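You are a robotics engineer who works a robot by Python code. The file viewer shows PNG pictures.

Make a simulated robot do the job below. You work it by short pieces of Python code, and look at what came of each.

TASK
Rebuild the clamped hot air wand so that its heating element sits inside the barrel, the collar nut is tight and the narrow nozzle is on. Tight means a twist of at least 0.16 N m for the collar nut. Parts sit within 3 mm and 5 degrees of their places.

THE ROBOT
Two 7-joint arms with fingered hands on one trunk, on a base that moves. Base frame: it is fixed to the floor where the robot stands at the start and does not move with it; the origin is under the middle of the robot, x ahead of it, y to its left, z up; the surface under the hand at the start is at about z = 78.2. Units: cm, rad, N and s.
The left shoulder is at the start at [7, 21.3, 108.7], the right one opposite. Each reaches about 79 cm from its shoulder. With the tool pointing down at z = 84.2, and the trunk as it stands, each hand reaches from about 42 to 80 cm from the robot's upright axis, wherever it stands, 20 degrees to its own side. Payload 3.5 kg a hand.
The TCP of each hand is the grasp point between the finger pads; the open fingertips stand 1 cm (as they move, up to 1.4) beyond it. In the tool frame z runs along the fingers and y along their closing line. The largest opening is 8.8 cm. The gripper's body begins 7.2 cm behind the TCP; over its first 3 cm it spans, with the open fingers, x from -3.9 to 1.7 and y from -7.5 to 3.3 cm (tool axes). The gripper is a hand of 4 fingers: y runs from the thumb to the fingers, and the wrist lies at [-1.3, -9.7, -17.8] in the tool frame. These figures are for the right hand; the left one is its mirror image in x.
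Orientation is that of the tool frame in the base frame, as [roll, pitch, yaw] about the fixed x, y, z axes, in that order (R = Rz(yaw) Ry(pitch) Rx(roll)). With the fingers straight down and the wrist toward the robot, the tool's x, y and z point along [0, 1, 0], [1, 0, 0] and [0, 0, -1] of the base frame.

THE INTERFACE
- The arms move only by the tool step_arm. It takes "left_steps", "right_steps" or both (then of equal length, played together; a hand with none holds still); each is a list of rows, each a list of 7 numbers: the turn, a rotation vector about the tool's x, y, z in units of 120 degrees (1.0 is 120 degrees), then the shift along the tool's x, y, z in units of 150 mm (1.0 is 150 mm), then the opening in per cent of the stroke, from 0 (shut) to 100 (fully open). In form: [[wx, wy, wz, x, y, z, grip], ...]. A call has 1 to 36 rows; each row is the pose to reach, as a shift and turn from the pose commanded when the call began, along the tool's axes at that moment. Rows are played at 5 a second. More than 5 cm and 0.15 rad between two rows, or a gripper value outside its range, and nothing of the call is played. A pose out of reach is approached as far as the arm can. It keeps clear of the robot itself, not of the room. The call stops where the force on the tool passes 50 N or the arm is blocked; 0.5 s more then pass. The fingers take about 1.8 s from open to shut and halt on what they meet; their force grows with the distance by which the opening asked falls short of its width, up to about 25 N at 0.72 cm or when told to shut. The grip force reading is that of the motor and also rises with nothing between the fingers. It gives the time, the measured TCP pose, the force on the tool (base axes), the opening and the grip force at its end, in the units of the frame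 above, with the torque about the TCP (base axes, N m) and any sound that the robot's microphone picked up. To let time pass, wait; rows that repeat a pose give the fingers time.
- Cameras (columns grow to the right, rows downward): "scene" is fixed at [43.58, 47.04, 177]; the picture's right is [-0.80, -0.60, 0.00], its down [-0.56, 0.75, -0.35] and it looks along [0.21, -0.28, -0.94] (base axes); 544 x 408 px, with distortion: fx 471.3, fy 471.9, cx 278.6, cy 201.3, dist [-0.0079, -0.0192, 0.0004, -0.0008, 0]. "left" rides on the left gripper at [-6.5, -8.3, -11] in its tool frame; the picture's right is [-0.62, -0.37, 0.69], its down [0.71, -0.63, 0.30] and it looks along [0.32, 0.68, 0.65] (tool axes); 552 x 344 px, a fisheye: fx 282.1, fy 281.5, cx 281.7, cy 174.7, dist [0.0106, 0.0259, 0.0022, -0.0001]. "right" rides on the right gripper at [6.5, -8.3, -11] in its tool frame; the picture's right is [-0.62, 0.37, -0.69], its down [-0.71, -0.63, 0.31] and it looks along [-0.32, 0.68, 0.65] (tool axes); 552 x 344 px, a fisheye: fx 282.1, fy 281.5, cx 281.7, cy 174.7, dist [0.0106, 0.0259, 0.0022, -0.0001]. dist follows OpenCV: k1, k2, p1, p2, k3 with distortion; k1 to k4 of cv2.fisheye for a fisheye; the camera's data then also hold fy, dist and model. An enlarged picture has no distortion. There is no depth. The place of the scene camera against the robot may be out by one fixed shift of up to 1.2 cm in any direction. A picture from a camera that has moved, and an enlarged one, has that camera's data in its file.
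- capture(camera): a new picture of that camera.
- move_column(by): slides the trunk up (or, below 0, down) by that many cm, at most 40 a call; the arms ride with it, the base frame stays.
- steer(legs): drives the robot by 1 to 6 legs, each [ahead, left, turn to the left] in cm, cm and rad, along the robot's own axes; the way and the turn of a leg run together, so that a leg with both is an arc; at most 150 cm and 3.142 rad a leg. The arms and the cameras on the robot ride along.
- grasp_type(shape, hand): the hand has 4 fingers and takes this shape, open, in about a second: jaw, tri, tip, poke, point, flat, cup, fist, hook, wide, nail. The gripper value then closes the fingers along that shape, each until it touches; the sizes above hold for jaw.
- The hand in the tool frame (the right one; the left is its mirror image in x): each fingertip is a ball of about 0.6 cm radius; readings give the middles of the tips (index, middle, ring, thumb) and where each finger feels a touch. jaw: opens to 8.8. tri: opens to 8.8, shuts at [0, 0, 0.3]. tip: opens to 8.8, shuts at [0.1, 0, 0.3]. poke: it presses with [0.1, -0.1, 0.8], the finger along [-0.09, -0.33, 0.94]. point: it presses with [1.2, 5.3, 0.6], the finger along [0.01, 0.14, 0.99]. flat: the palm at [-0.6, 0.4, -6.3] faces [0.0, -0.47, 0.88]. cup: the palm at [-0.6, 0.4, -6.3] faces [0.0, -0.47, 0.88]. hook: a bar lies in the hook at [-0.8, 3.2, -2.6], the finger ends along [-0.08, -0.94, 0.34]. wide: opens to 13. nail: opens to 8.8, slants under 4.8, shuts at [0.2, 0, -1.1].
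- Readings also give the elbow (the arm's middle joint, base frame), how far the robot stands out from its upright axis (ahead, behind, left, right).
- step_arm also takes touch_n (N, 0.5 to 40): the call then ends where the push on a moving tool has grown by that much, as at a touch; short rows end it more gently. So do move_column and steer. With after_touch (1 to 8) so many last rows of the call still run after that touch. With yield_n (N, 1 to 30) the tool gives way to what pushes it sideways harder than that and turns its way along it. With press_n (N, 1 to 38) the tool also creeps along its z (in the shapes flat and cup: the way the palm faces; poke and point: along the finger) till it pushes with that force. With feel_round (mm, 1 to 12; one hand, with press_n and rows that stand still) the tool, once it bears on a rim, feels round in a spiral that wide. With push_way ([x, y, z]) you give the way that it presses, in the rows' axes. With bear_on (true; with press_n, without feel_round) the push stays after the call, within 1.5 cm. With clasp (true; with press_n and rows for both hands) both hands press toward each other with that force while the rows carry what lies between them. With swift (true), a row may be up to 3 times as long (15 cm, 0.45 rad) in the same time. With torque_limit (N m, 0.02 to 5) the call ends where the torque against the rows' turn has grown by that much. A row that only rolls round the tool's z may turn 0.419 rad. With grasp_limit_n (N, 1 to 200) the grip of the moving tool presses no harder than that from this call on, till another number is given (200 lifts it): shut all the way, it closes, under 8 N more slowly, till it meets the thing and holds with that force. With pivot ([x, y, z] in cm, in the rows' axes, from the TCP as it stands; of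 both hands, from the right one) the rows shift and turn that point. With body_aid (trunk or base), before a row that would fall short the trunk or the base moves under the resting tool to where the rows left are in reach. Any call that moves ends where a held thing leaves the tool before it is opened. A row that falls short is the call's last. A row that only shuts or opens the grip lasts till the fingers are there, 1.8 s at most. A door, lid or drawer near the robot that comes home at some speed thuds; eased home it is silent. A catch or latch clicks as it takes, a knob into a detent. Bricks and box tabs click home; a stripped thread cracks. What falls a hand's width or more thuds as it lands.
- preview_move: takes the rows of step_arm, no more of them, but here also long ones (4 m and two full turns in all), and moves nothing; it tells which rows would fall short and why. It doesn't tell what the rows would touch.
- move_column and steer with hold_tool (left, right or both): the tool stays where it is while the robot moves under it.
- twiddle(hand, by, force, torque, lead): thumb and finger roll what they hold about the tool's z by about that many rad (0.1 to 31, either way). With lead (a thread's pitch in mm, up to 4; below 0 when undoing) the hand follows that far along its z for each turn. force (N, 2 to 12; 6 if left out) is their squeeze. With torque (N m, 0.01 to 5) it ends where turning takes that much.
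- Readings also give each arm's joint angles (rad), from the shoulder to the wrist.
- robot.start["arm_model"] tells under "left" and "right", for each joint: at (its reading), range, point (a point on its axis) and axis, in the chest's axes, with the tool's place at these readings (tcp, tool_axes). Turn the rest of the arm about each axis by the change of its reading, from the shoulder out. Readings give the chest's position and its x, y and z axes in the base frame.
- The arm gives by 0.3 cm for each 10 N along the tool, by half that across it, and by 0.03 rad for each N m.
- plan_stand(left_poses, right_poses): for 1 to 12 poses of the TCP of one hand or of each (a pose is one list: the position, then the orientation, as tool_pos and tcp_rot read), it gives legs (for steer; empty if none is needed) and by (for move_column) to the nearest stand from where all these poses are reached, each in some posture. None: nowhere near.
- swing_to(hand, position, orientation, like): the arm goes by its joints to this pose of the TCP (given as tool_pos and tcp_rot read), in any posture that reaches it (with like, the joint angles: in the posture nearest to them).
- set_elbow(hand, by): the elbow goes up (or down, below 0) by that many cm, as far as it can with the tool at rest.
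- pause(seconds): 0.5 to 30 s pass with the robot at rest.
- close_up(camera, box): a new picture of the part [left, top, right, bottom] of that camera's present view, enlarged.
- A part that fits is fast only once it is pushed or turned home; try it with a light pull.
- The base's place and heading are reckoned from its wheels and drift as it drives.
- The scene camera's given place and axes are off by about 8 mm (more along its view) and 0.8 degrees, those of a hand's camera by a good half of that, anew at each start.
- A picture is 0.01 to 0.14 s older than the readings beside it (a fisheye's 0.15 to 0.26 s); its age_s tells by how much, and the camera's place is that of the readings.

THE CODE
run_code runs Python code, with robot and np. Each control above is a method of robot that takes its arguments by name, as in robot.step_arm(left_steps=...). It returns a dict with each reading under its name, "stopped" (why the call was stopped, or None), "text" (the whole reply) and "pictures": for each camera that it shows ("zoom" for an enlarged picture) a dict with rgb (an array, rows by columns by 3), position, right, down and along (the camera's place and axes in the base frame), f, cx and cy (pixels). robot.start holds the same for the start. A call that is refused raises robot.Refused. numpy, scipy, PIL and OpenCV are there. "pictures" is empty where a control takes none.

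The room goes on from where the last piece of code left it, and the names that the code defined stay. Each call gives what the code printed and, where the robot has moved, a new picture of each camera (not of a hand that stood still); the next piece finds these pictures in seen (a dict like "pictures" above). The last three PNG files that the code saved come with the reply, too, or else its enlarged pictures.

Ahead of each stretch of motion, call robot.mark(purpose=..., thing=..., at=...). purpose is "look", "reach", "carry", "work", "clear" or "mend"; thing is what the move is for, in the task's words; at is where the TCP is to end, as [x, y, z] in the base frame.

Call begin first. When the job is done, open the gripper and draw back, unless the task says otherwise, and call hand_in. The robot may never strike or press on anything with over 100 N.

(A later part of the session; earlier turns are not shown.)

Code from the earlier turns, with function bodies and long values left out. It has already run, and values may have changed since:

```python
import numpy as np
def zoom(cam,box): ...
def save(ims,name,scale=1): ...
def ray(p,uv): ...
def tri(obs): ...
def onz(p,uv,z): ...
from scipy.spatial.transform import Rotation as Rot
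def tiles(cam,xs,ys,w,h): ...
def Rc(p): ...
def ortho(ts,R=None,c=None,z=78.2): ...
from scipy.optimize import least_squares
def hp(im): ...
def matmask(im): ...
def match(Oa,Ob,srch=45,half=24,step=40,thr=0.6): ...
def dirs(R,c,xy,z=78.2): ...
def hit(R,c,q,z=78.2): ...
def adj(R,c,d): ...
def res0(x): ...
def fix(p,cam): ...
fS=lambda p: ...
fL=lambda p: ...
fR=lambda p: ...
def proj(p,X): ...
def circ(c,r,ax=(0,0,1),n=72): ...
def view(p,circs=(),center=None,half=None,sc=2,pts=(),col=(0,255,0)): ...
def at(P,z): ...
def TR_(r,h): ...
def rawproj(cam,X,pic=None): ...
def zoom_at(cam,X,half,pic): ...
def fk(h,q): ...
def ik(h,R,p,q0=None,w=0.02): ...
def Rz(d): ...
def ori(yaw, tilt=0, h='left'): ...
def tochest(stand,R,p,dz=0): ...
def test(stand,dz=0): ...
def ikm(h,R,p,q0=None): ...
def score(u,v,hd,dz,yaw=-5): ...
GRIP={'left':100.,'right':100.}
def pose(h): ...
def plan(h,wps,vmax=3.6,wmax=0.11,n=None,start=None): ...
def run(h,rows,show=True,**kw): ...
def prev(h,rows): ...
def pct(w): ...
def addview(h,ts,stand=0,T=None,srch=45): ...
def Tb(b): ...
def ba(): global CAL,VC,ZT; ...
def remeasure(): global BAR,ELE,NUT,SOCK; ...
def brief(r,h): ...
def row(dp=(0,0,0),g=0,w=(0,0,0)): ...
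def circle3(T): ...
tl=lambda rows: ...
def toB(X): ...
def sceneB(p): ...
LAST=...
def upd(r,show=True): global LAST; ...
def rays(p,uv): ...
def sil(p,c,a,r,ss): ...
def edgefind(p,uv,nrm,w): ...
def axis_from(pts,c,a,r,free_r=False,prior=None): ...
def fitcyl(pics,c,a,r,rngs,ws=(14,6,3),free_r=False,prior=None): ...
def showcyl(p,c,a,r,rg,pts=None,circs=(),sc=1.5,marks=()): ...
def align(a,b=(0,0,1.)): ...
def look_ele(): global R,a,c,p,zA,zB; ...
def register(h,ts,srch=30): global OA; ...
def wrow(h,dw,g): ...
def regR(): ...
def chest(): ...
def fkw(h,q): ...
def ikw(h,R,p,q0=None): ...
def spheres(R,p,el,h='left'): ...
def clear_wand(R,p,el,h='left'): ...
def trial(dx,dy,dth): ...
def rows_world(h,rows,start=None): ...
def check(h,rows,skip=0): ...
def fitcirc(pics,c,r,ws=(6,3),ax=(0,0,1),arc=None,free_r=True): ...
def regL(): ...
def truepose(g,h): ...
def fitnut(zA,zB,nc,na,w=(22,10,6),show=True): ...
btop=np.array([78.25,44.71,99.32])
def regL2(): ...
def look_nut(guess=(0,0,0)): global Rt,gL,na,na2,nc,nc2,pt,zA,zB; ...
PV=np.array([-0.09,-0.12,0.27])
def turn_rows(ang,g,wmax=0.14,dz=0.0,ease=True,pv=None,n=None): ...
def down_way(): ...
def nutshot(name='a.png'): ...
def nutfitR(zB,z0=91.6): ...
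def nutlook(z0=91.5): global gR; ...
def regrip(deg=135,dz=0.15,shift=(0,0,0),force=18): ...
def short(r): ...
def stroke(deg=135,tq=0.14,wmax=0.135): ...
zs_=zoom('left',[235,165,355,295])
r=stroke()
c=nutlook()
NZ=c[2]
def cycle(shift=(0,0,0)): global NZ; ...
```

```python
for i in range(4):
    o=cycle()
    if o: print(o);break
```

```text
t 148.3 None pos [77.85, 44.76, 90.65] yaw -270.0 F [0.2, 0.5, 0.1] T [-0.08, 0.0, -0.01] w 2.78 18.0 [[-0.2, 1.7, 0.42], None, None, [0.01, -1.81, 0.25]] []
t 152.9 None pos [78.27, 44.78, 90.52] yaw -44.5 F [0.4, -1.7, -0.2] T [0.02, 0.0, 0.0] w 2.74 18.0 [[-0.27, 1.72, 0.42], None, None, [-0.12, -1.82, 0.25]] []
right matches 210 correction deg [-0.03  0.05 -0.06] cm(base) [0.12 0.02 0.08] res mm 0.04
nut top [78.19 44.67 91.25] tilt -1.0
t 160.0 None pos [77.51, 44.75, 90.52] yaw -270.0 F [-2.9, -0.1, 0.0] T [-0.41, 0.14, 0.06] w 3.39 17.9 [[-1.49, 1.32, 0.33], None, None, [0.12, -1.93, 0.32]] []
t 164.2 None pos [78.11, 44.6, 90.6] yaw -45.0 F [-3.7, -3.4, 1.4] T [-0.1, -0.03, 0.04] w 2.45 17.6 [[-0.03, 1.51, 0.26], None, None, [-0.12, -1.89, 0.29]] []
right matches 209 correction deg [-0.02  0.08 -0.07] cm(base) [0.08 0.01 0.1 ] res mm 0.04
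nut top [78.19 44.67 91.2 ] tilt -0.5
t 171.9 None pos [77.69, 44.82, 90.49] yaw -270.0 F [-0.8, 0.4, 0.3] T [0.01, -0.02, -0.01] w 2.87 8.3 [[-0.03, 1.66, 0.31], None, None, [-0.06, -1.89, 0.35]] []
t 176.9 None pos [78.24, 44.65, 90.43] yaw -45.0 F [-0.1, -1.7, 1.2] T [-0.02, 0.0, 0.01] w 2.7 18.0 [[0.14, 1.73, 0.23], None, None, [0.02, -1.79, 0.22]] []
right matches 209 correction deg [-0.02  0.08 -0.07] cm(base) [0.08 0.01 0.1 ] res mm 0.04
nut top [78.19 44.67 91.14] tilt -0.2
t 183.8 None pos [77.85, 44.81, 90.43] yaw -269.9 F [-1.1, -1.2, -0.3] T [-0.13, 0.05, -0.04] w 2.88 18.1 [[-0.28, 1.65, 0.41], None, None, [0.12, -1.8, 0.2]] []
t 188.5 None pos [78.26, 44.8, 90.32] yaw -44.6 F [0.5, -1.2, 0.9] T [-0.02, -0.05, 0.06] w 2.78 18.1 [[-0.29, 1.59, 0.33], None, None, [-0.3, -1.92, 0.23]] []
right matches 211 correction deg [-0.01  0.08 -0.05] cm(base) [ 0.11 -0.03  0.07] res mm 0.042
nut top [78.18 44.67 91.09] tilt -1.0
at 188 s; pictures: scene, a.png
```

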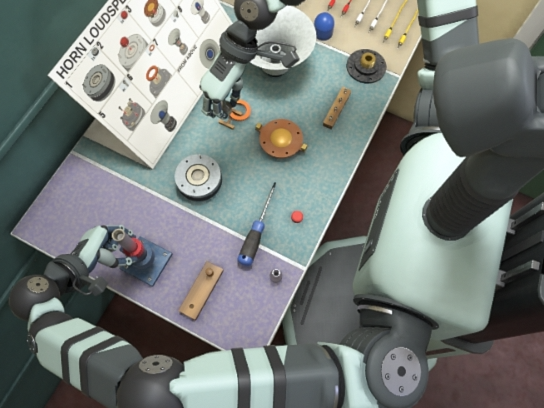

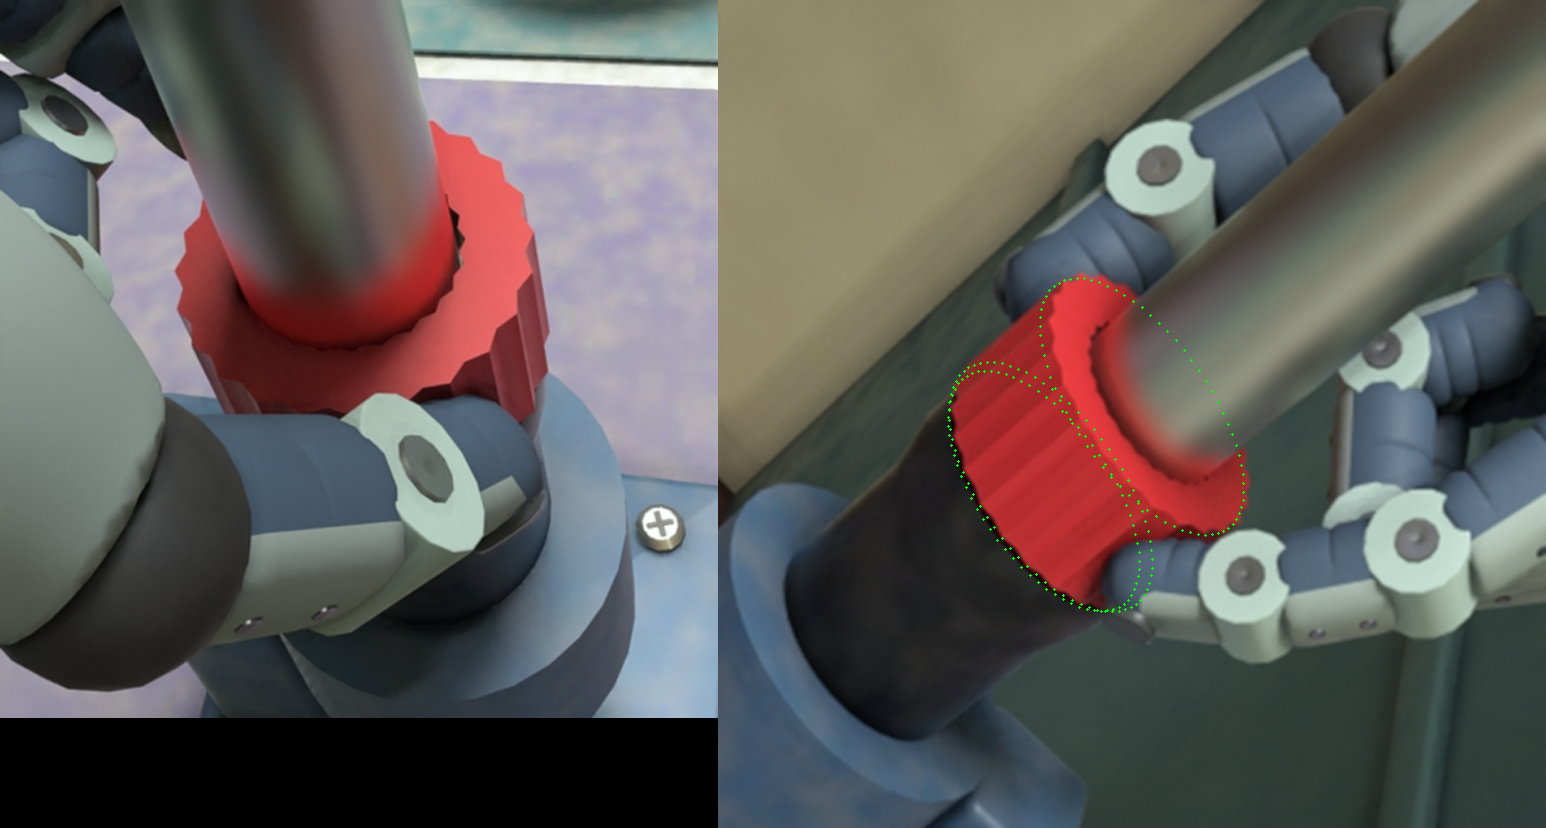

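```python
def regrip(deg=135,dz=0.0,shift=(0,0,0),force=20):
    R,p=pose('left');g=pct(5.3)
    rows=turn_rows(np.radians(deg),g,wmax=0.146,dz=dz);sh=R.T@np.array(shift,float)/15
    for i,x in enumerate(rows): x[3:6]=list(np.array(x[3:6])+sh*(i+1)/len(rows))
    rows=[row(g=g)]+rows+[rows[-1][:6]+[pct(4.3)],rows[-1][:6]+[0]]
    return run('left',rows,show=False,grasp_limit_n=force)
yaw=np.degrees(LAST['left_tcp_rot'][2])-90
r=regrip(90-yaw,dz=0.06,shift=(-0.05,0,0));short(r)
t=r['left_touch']
if t[0] is not None and t[3] is not None and abs(t[0][0]-t[3][0])<0.6:
    r=stroke(wmax=0.11);short(r);NZ=nutlook(NZ-0.05)[2]
```

```text
t 196.2 None pos [77.65, 44.67, 90.23] yaw 89.5 F [-2.1, -1.4, 0.1] T [-0.14, 0.01, 0.03] w 2.72 20.4 [[-0.29, 1.63, 0.28], None, None, [0.05, -1.87, 0.32]] []
t 200.7 stopped in row 20 (left hand): the torque grew by the amount asked; the commanded pose is now the measured one pos [78.12, 44.91, 90.35] yaw -21.5 F [0.7, -1.4, -0.5] T [0.02, 0.03, 0.11] w 2.37 19.7 [[-0.16, 1.69, 0.27], None, None, [-0.18, -1.81, 0.27]] []
right matches 209 correction deg [-0.01  0.06 -0.08] cm(base) [0.07 0.02 0.09] res mm 0.041
nut top [78.2  44.67 91.06] tilt -0.1
at 201 s; pictures: scene, left, a.png
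```

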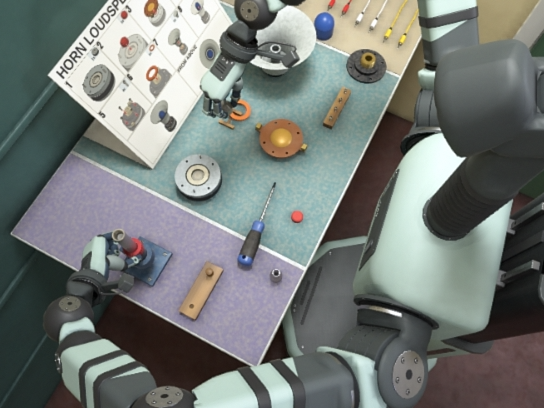

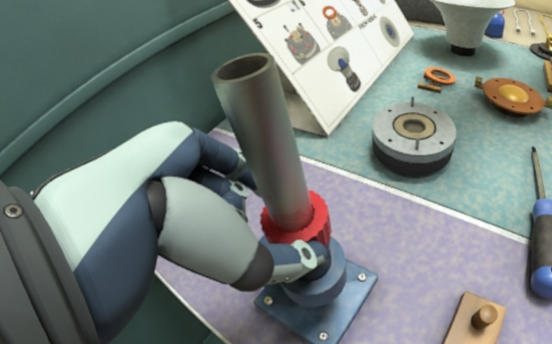

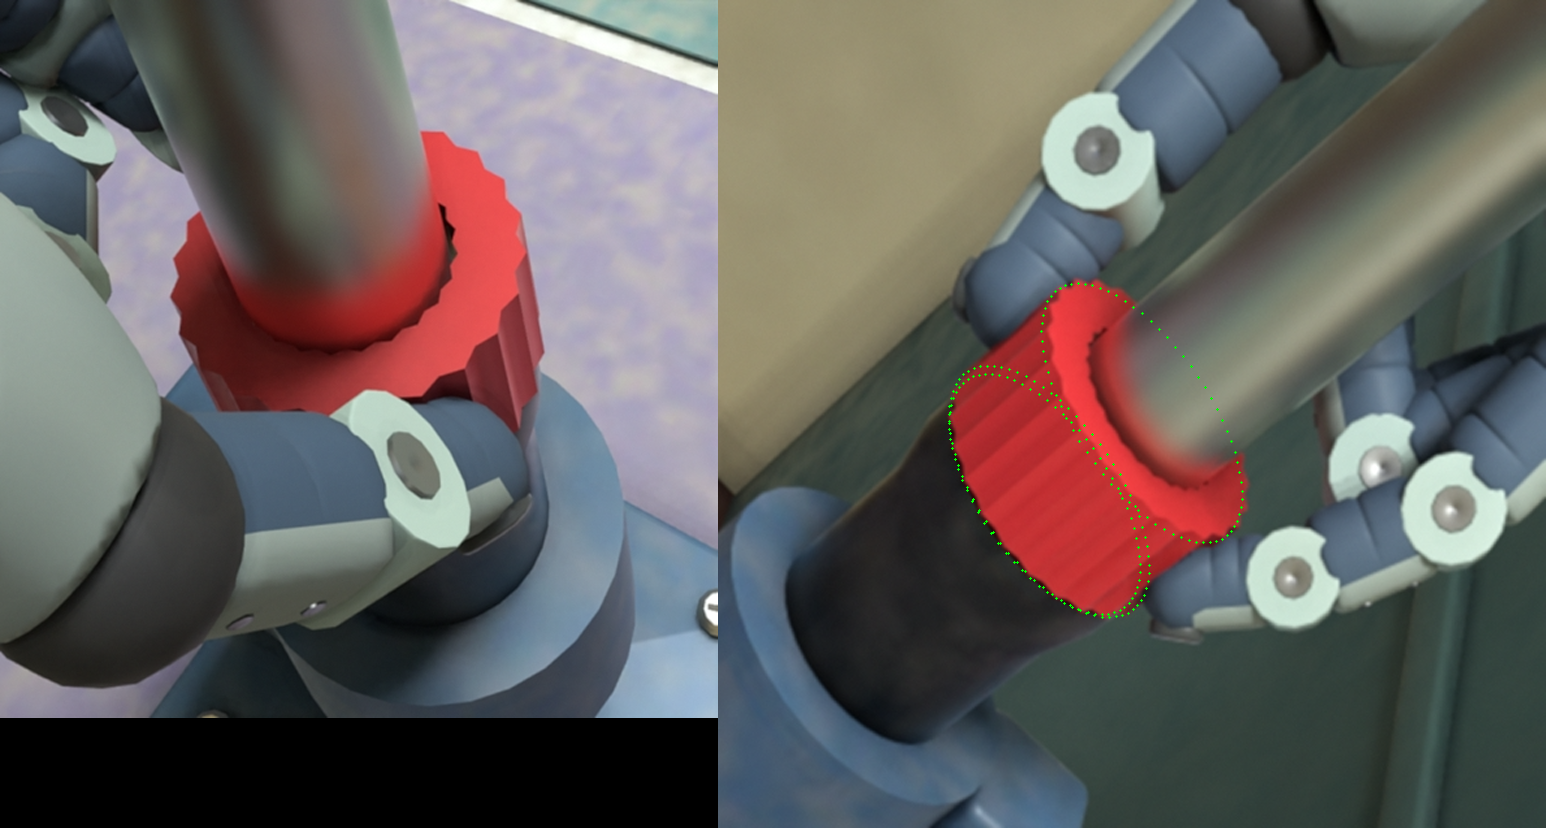

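```python
def tz(r):
    R,p=pose('left');F=np.array(r['left_wrist_force']);return r['left_ft_torque'][2]-np.cross(R@PV/100,F)[2]
hist=[]
for i in range(5):
    r=run('left',turn_rows(np.radians(-4),0,n=2,ease=False),show=False,torque_limit=0.2);short(r);hist.append(round(tz(r),3))
    if r['stopped'] or hist[-1]>=0.225: break
print(hist);c=nutlook(91.05)
```

```text
t 202.1 None pos [78.13, 44.86, 90.3] yaw -25.0 F [0.2, -0.3, 2.5] T [0.0, -0.03, 0.26] w 2.37 19.8 [[-0.14, 1.61, 0.27], None, None, [-0.16, -1.71, 0.34]] []
[np.float64(0.259)]
right matches 209 correction deg [ 0.01  0.   -0.07] cm(base) [0.01 0.08 0.07] res mm 0.036
nut top [78.2  44.67 91.05] tilt 0.1
at 202 s; pictures: scene, left, a.png
```

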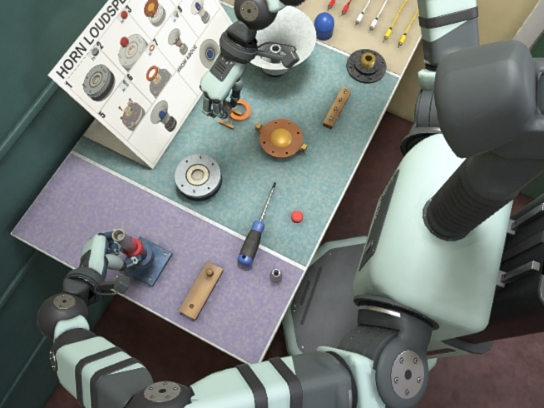

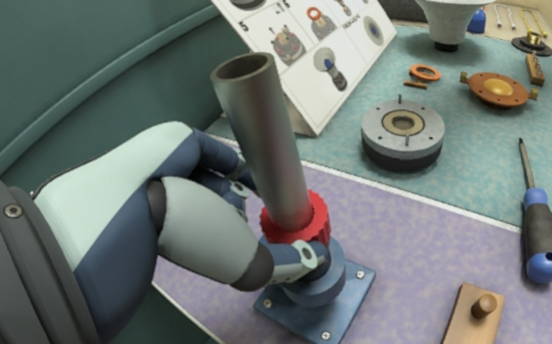

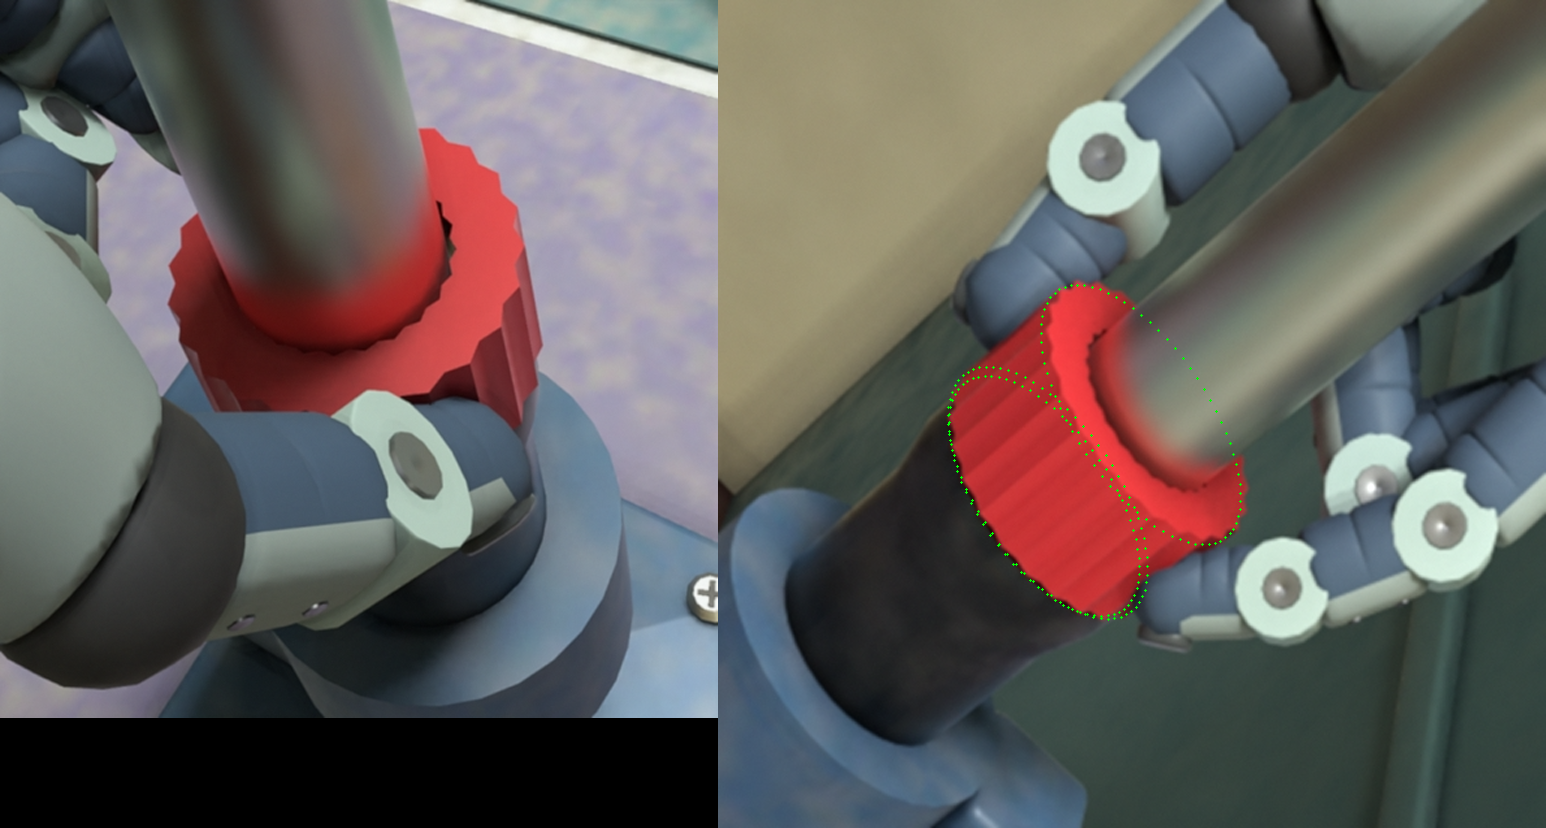

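```python
r=upd(robot.pause(seconds=0.5),False);short(r);print(tz(r));brief(r,'right')
zN=fR(zoom('right',[210,170,330,290]));save([zN],'a.png',1.5)
```

```text
t 202.7 None pos [78.07, 44.93, 90.38] yaw -25.0 F [-2.3, 1.1, 3.0] T [0.02, 0.02, 0.25] w 2.36 19.6 [[-0.14, 1.62, 0.3], None, None, [-0.1, -1.79, 0.22]] []
0.25593003874665704
t 202.7 stopped None
  tool_pos [78.97, 14.55, 99.81]
  tcp_rot [3.139, 0.003, 3.01]
  wrist_force [0.4, 0.5, 1.0]
  ft_torque [0.0, 0.02, 0.05]
  gripper_width 1.75
  grasp_force 14.3
  fingertips [[0.8, 1.18, 0.32], [-0.71, 1.6, 0.19], [-2.1, -0.34, -5.41], [0.07, -1.58, 0.28]]
  joint angles [2.681, 0.681, 0.52, 2.016, 0.295, -0.524, -1.222]
 > left_mean force: [0.01, 0.47, 2.68]
 > left_touch: [[-0.14, 1.62, 0.3], -, -, [-0.1, -1.79, 0.22]]
 > right_mean force: [-0.08, 0.03, 0.08]
 > right_touch: [[0.52, 0.91, 0.28], [-0.55, 1.34, 0.35], -, [0.02, -1.19, 0.27]]
at 203 s; pictures: scene, a.png
```

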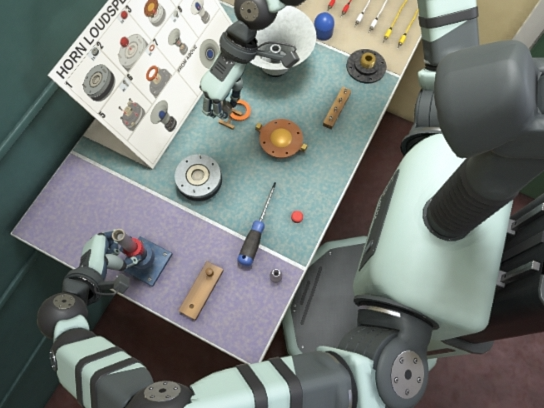

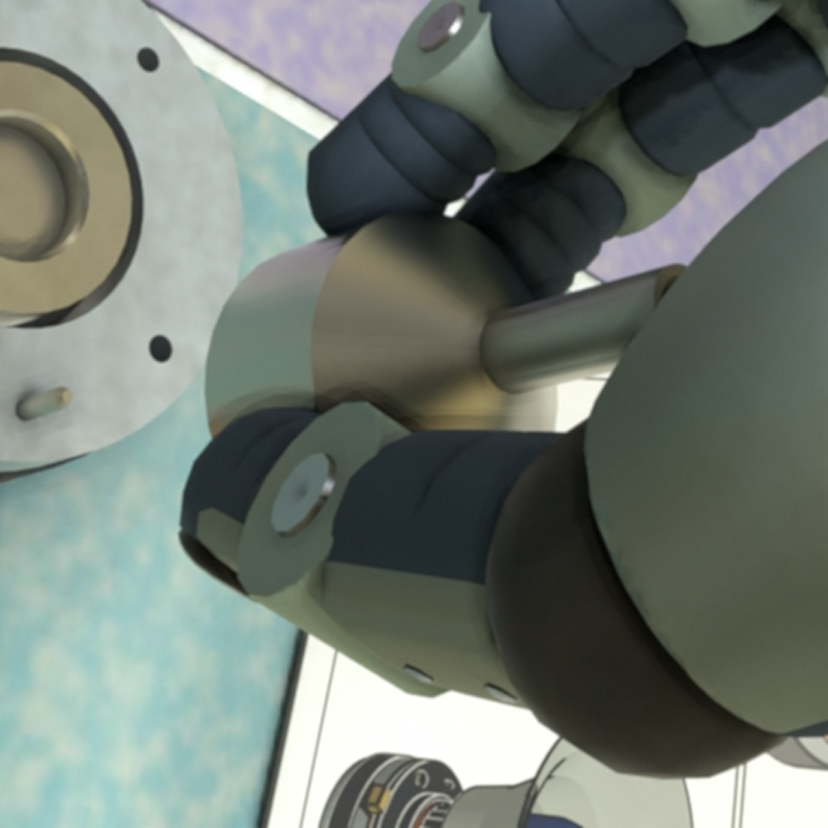

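```python
R,p=pose('left');g=pct(6.0);GRIP['left']=g;GRIP['right']=0
back=Rz(-25)@[0,1,0]
wl=[(R,p+back*4.5+[0,0,1.5],g),(R,np.array([78.0,55.5,96.0]),pct(7.5)),(ori(-25,35),np.array([74,60,99.]),100)]
Rr,pr=pose('right');RR=ori(66,0,'right')
nzT=np.array([-0.33,0.06,1.25])   # middle of the nozzle's lower rim, tool frame
p1=btop+[0,0,0.8]-RR@nzT-[0.12,0.1,0];print(p1)
wr=[(ori(75,0,'right'),np.array([78.6,30,102.8]),0),(RR,p1+[0,-2.5,0.9],0),(RR,p1,0)]
n=17
rl=plan('left',wl,n=12);rl+= [rl[-1]]*(n-12)
rr=plan('right',wr,n=n)
pv=robot.preview_move(left_steps=tl(rl),right_steps=tl(rr));print(pv['text']);check('left',rl);check('right',rr)
print(np.c_[[x[1] for x in rows_world('left',rl)],[x[1] for x in rows_world('right',rr)]])
```

```text
[ 77.8   44.69 101.37]
every row is in reach
left fingertips at the last pose, as now bent (base frame): [[75.8, 58.9, 98.8], [75.4, 63.1, 102.7], [76.0, 64.5, 102.4], [72.0, 60.6, 98.8]]
right fingertips at the last pose, as now bent (base frame): [[77.7, 45.9, 101.1], [79.1, 45.7, 101.2], [79.6, 43.3, 106.9], [77.1, 43.1, 101.1]]
[(2.5, 0.85), (4.0, 0.87), (5.8, 0.78), (7.2, 0.72), (8.6, 0.68), (10.1, 0.64), (11.5, 0.61), (12.9, 0.58), (14.3, 0.56), (15.7, 0.55), (16.7, 0.55), (17.1, 0.55), (17.1, 0.55), (17.1, 0.55), (17.1, 0.55), (17.1, 0.55), (17.1, 0.55)]
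[(26.6, 0.4), (25.6, 0.41), (24.1, 0.43), (22.4, 0.45), (20.7, 0.47), (19.1, 0.49), (17.4, 0.51), (15.8, 0.53), (14.2, 0.55), (12.6, 0.57), (11.2, 0.57), (9.8, 0.5), (8.7, 0.43), (7.8, 0.4), (7.1, 0.35), (6.5, 0.31), (6.3, 0.28)]
[[ 78.47  45.48  90.54  78.97  15.1   99.99]
 [ 79.26  46.72  90.94  78.96  16.27 100.36]
 [ 79.9   48.35  91.59  78.94  18.05 100.89]
 [ 79.91  49.97  92.36  78.91  20.13 101.45]
 [ 79.58  51.59  93.34  78.85  22.22 101.93]
 [ 79.04  53.18  94.41  78.79  24.32 102.32]
 [ 78.38  54.7   95.46  78.73  26.42 102.6 ]
 [ 77.67  56.12  96.4   78.65  28.52 102.77]
 [ 76.69  57.46  97.29  78.57  30.63 102.8 ]
 [ 75.48  58.72  98.13  78.44  32.76 102.78]
 [ 74.47  59.62  98.74  78.26  34.91 102.72]
 [ 74.    60.    99.    78.07  37.06 102.63]
 [ 74.    60.    99.    77.91  39.19 102.51]
 [ 74.    60.    99.    77.81  41.29 102.35]
 [ 74.    60.    99.    77.8   43.04 102.08]
 [ 74.    60.    99.    77.8   44.16 101.61]
 [ 74.    60.    99.    77.8   44.69 101.37]]
at 203 s; pictures: scene
```

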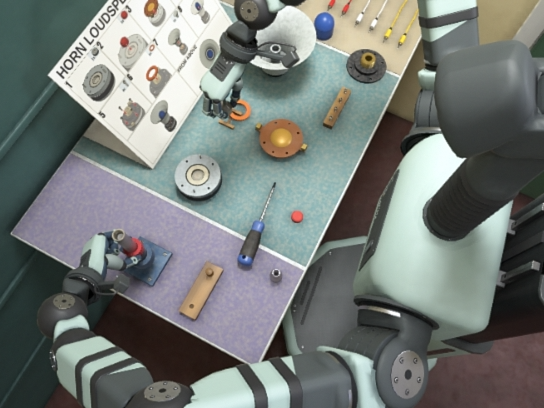

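```python
robot.mark(purpose='clear',thing='collar nut',at=[74,60,99])
r=run('left',[row(g=g)],show=False)
robot.mark(purpose='carry',thing='narrow nozzle',at=[float(p1[0]),float(p1[1]),99.4])
R,p=pose('left');wl[0]=(R,p+back*4.5+[0,0,1.5],g)
rl=plan('left',wl,n=12);rl+= [rl[-1]]*(n-12);rr=plan('right',wr,n=n)
r=upd(robot.step_arm(left_steps=tl(rl),right_steps=tl(rr)),False);GRIP['left']=100;brief(r,'right')
```

```text
t 208.8 stopped None
  tool_pos [77.67, 44.38, 101.46]
  tcp_rot [3.14, 0.006, 2.721]
  wrist_force [-0.8, 0.2, -0.3]
  ft_torque [-0.02, 0.01, 0.05]
  gripper_width 1.7
  grasp_force 14.5
  fingertips [[0.83, 1.18, 0.3], [-0.76, 1.68, 0.25], [-2.1, -0.34, -5.41], [0.11, -1.48, 0.29]]
  joint angles [2.365, -0.18, 0.874, 1.295, 0.382, -0.459, -0.527]
 > right_touch: [[0.54, 1.07, 0.29], [-0.75, 1.43, 0.26], -, [-0.05, -1.13, 0.17]]
 > left joints allow a turn about the tool's z of: [0.349, -2.618]
 > right joints allow a turn about the tool's z of: [0.349, -1.047]
at 209 s; pictures: scene, right, left
```

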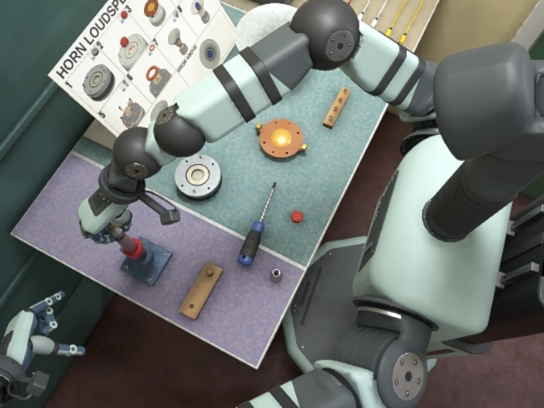

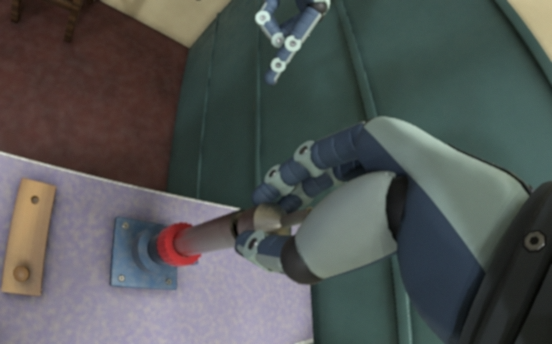

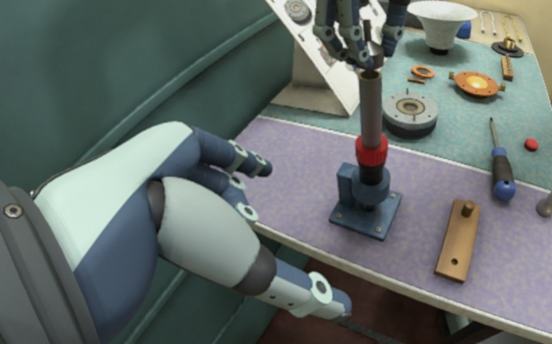

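```python
def regL3(): return register('left',[zoom('left',b) for b in [[240,105,350,215],[330,130,450,250],[400,150,540,300],[400,30,540,170]]])
def regR3(): return register('right',[zoom('right',b) for b in [[0,150,130,344],[90,180,210,344],[190,200,320,344]]])
gL=regL3();gR=regR3();PL=seen['left'];PR=seen['right']
Rt,pt=truepose(gR,'right');nb=pt+Rt@nzT;print(pt,nb-btop)
zA=gR(zoom('right',[200,170,320,290]));zB=gL(zoom('left',[340,30,402,96]))
cs=[(btop,1.07),(nb,1.28),(nb+[0,0,1.47],1.28),(nb+[0,0,4.0],0.33)]
save([view(z,cs,sc=1.5) for z in (zA,zB)],'a.png');save([view(z,[],sc=1.5) for z in (zA,zB)],'b.png')
```

```text
left matches 315 correction deg [-0.02  0.13  0.02] cm(base) [-0.02  0.06  0.07] res mm 0.065
right matches 17 correction deg [-0.   -0.03 -0.11] cm(base) [ 0.26 -0.24  0.1 ] res mm 0.071
[ 77.93  44.14 101.56] [ 0.01 -0.66  0.99]
at 215 s; pictures: a.png, b.png
```

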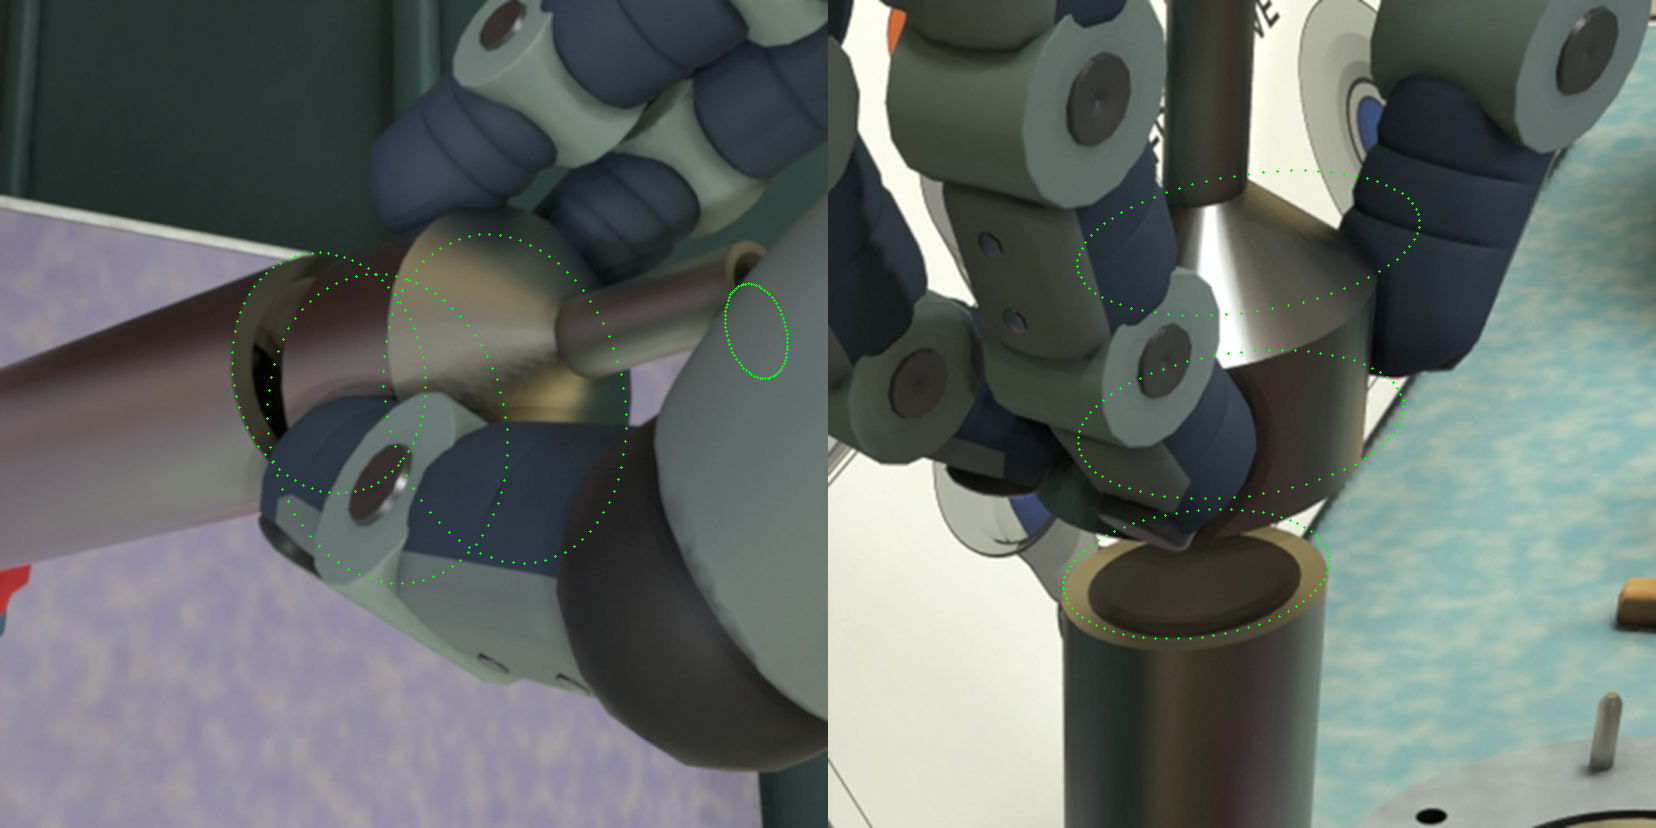

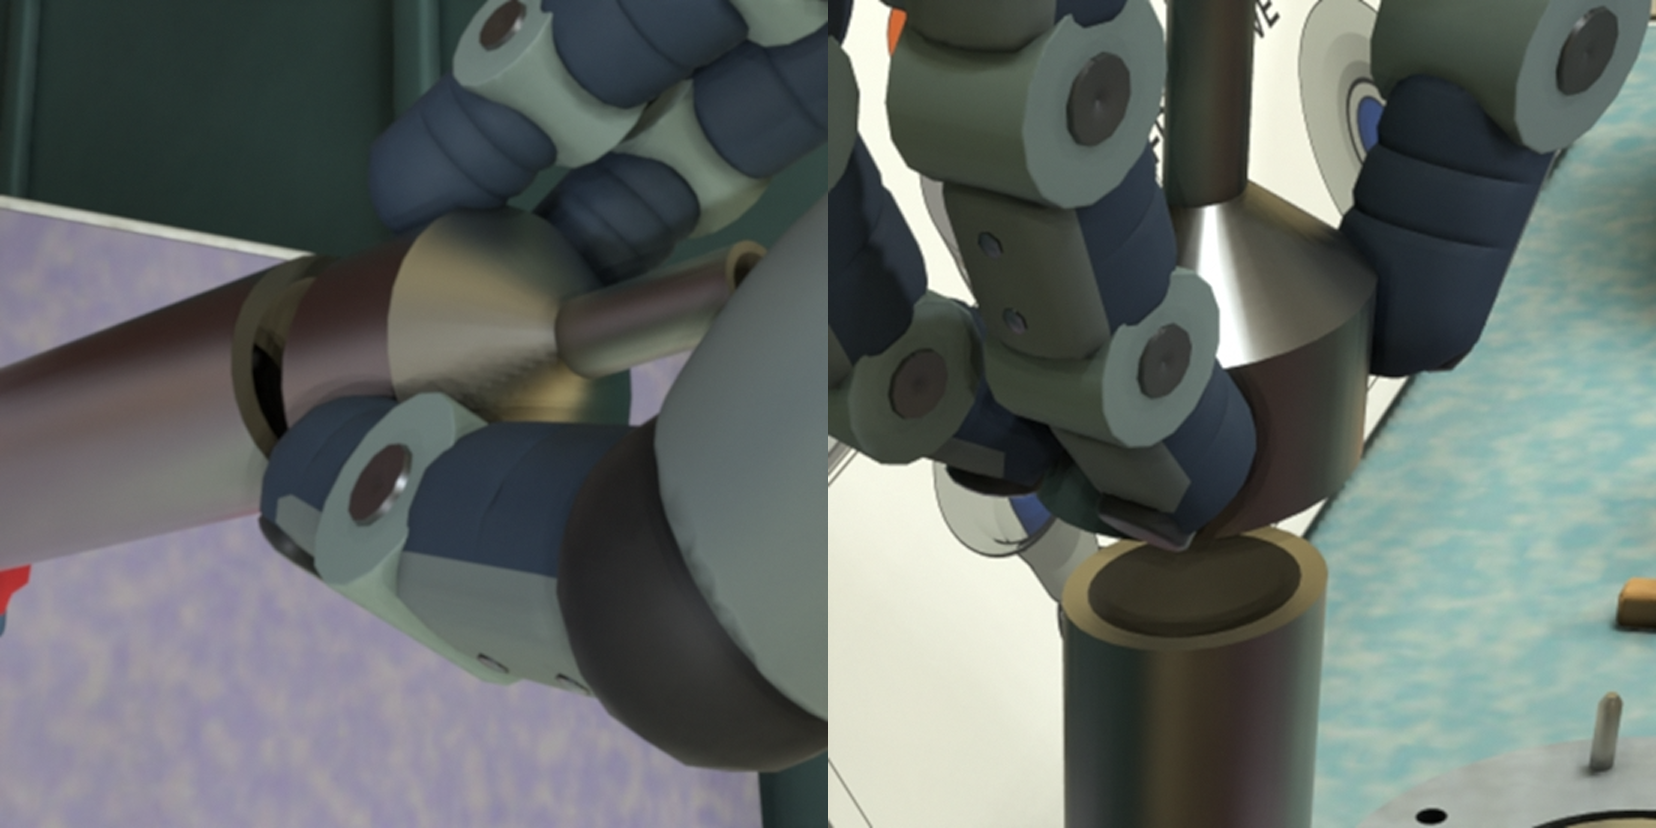

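```python
def PA(l): return np.array(l,float)/1.5
def PB(l): return (np.array(l,float)-[828,0])/1.5
def rcirc(p,uv,c,r,a):
    X=proj(p,circ(c,r,a,720));d=np.linalg.norm(uv[:,None]-X[None],axis=2);i=d.argmin(1)
    t=X[(i+1)%720]-X[i-1];t/=np.linalg.norm(t,axis=1,keepdims=True);e=uv-X[i]
    return (e[:,0]*t[:,1]-e[:,1]*t[:,0])*((c-p['position'])@p['along'])/p['f']
def rline(p,uv,c,r,a):
    n=np.cross(rays(p,uv),a);n/=np.linalg.norm(n,axis=1,keepdims=True);return np.abs(n@(p['position']-c))-r
OBS=[(zA,'c',1,PA([(388,330),(392,280),(415,238),(450,213),(490,207),(540,214),(600,283),(630,390),(395,385)])),(zA,'c',0,PA([(283,370),(290,320),(320,268),(288,425)])),
     (zA,'t',0,PA([(575,297),(725,255),(590,377),(695,348)])),(zA,'c',2,PA([(726,265),(745,240),(735,288)])),
     (zB,'c',1,PB([(1230,365),(1290,355),(1340,328),(1375,285)])),(zB,'c',0,PB([(1240,532),(1300,513),(1345,483),(1060,515),(1037,485)])),(zB,'s',0,PB([(1372,320),(1364,440)])),(zB,'t',0,PB([(1168,20),(1164,160),(1255,20),(1248,170)]))]
def fitnoz(OBS,c0):
    def un(x): a=np.r_[x[3:5],1.];return x[:3],a/np.linalg.norm(a)
    def f(x):
        c,a=un(x);hs=[0,x[5],x[6]];rs=[x[7],x[7],x[8]];o=[]
        for p,k,i,uv in OBS: o.append(rcirc(p,uv,c+a*hs[i],rs[i],a) if k=='c' else rline(p,uv,c,x[8] if k=='t' else x[7],a))
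        return np.r_[np.concatenate(o),(x[5:]-[1.47,4.0,1.3,0.33])*0.3]
    s=least_squares(f,np.r_[c0,0,0,1.47,4.0,1.3,0.33],loss='soft_l1',f_scale=0.02);print('dims',s.x[5:],'res',np.abs(s.fun).mean().round(3));return un(s.x)+(s.x[5:],)
cz_,az,dims=fitnoz(OBS,nb+[0.1,0.3,-0.2])
s=least_squares(lambda x:np.r_[rcirc(zA,PA([(232,350),(245,295),(300,257),(245,425),(268,457)]),x[:3],x[3],[0,0,1]),rcirc(zB,PB([(1062,595),(1100,635),(1170,649),(1260,635),(1327,575),(1300,538),(1110,547)]),x[:3],x[3],[0,0,1])],np.r_[btop,1.07])
bt2=s.x[:3];print('barrel top',s.x,np.abs(s.fun).mean());print('nozzle',cz_,np.degrees(az[:2]),'offset',cz_-bt2)
cs=[(bt2,s.x[3]),(cz_,dims[2],az),(cz_+az*dims[0],dims[2],az),(cz_+az*dims[1],dims[3],az)]
save([view(z,cs,sc=1.5) for z in (zA,zB)],'a.png')
```

```text
dims [1.41 4.07 1.31 0.31] res 0.02
barrel top [78.25 44.74 99.23  1.05] 0.015424433697875682
nozzle [ 78.46  44.39 100.15] [-1.35  1.06] offset [ 0.21 -0.34  0.92]
at 215 s; pictures: a.png
```

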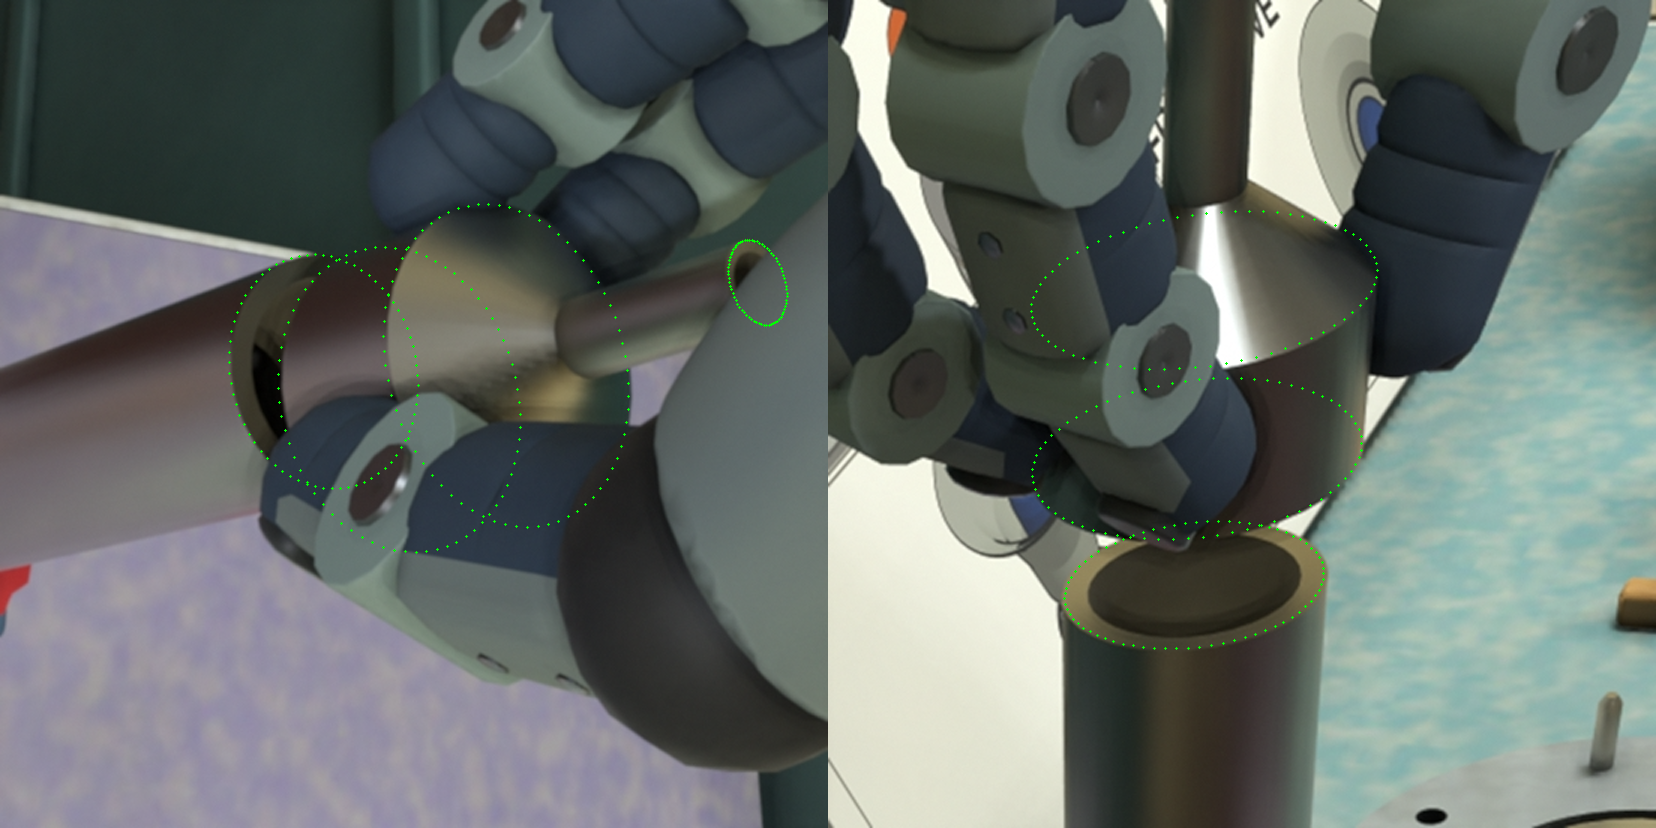

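```python
robot.mark(purpose='work',thing='narrow nozzle',at=[77.5,44.7,99.4])
R,p=pose('right');D=align(az);wv=R.T@Rot.from_matrix(D).as_rotvec()
dl=bt2+[0,0,0.2]-(pt+D@(cz_-pt));print(dl)
nzT2=Rt.T@(cz_-pt);azT=Rt.T@az
rows=[row(R.T@np.r_[dl[:2]*a_,dl[2]*b_],0,wv*a_) for a_,b_ in [(0.5,0.25),(0.9,0.6),(1,0.85),(1,1)]]
r=run('right',rows,show=False);brief(r,'right')
def look_noz():
    global gL,gR,Rt,pt,zA,zB,cz_,az
    gL=regL3();gR=regR3();Rt,pt=truepose(gR,'right');cz_=pt+Rt@nzT2;az=Rt@azT
    zA=gR(zoom('right',[200,170,320,290]));zB=gL(zoom('left',[340,36,402,102]))
    print('nozzle by hand model',cz_-bt2,np.degrees(az[:2]))
    cs=[(bt2,1.05),(cz_,dims[2],az),(cz_+az*dims[0],dims[2],az),(cz_+az*dims[1],dims[3],az)]
    save([view(z,cs,sc=1.5) for z in (zA,zB)],'a.png')
look_noz()
```

```text
[-0.18  0.32 -0.71]
t 216.5 stopped None
  tool_pos [77.55, 44.79, 100.7]
  tcp_rot [3.138, -0.028, 2.722]
  wrist_force [-0.4, -0.2, 0.3]
  ft_torque [-0.02, 0.0, 0.0]
  gripper_width 1.63
  grasp_force 14.2
  fingertips [[0.83, 1.18, 0.3], [-0.76, 1.68, 0.25], [-2.1, -0.34, -5.41], [0.11, -1.48, 0.29]]
  joint angles [2.337, -0.176, 0.88, 1.288, 0.368, -0.454, -0.52]
 > right_touch: [[0.48, 0.88, 0.22], [-0.72, 1.39, 0.35], -, [0.04, -1.02, 0.19]]
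 > right joints allow a turn about the tool's z of: [0.349, -1.047]
left matches 312 correction deg [-0.01  0.13  0.01] cm(base) [-0.02  0.06  0.05] res mm 0.058
right matches 15 correction deg [-0.04  0.09  0.01] cm(base) [ 0.26 -0.14  0.07] res mm 0.055
nozzle by hand model [0.07 0.19 0.13] [0.34 0.08]
at 222 s; pictures: scene, right, a.png
```

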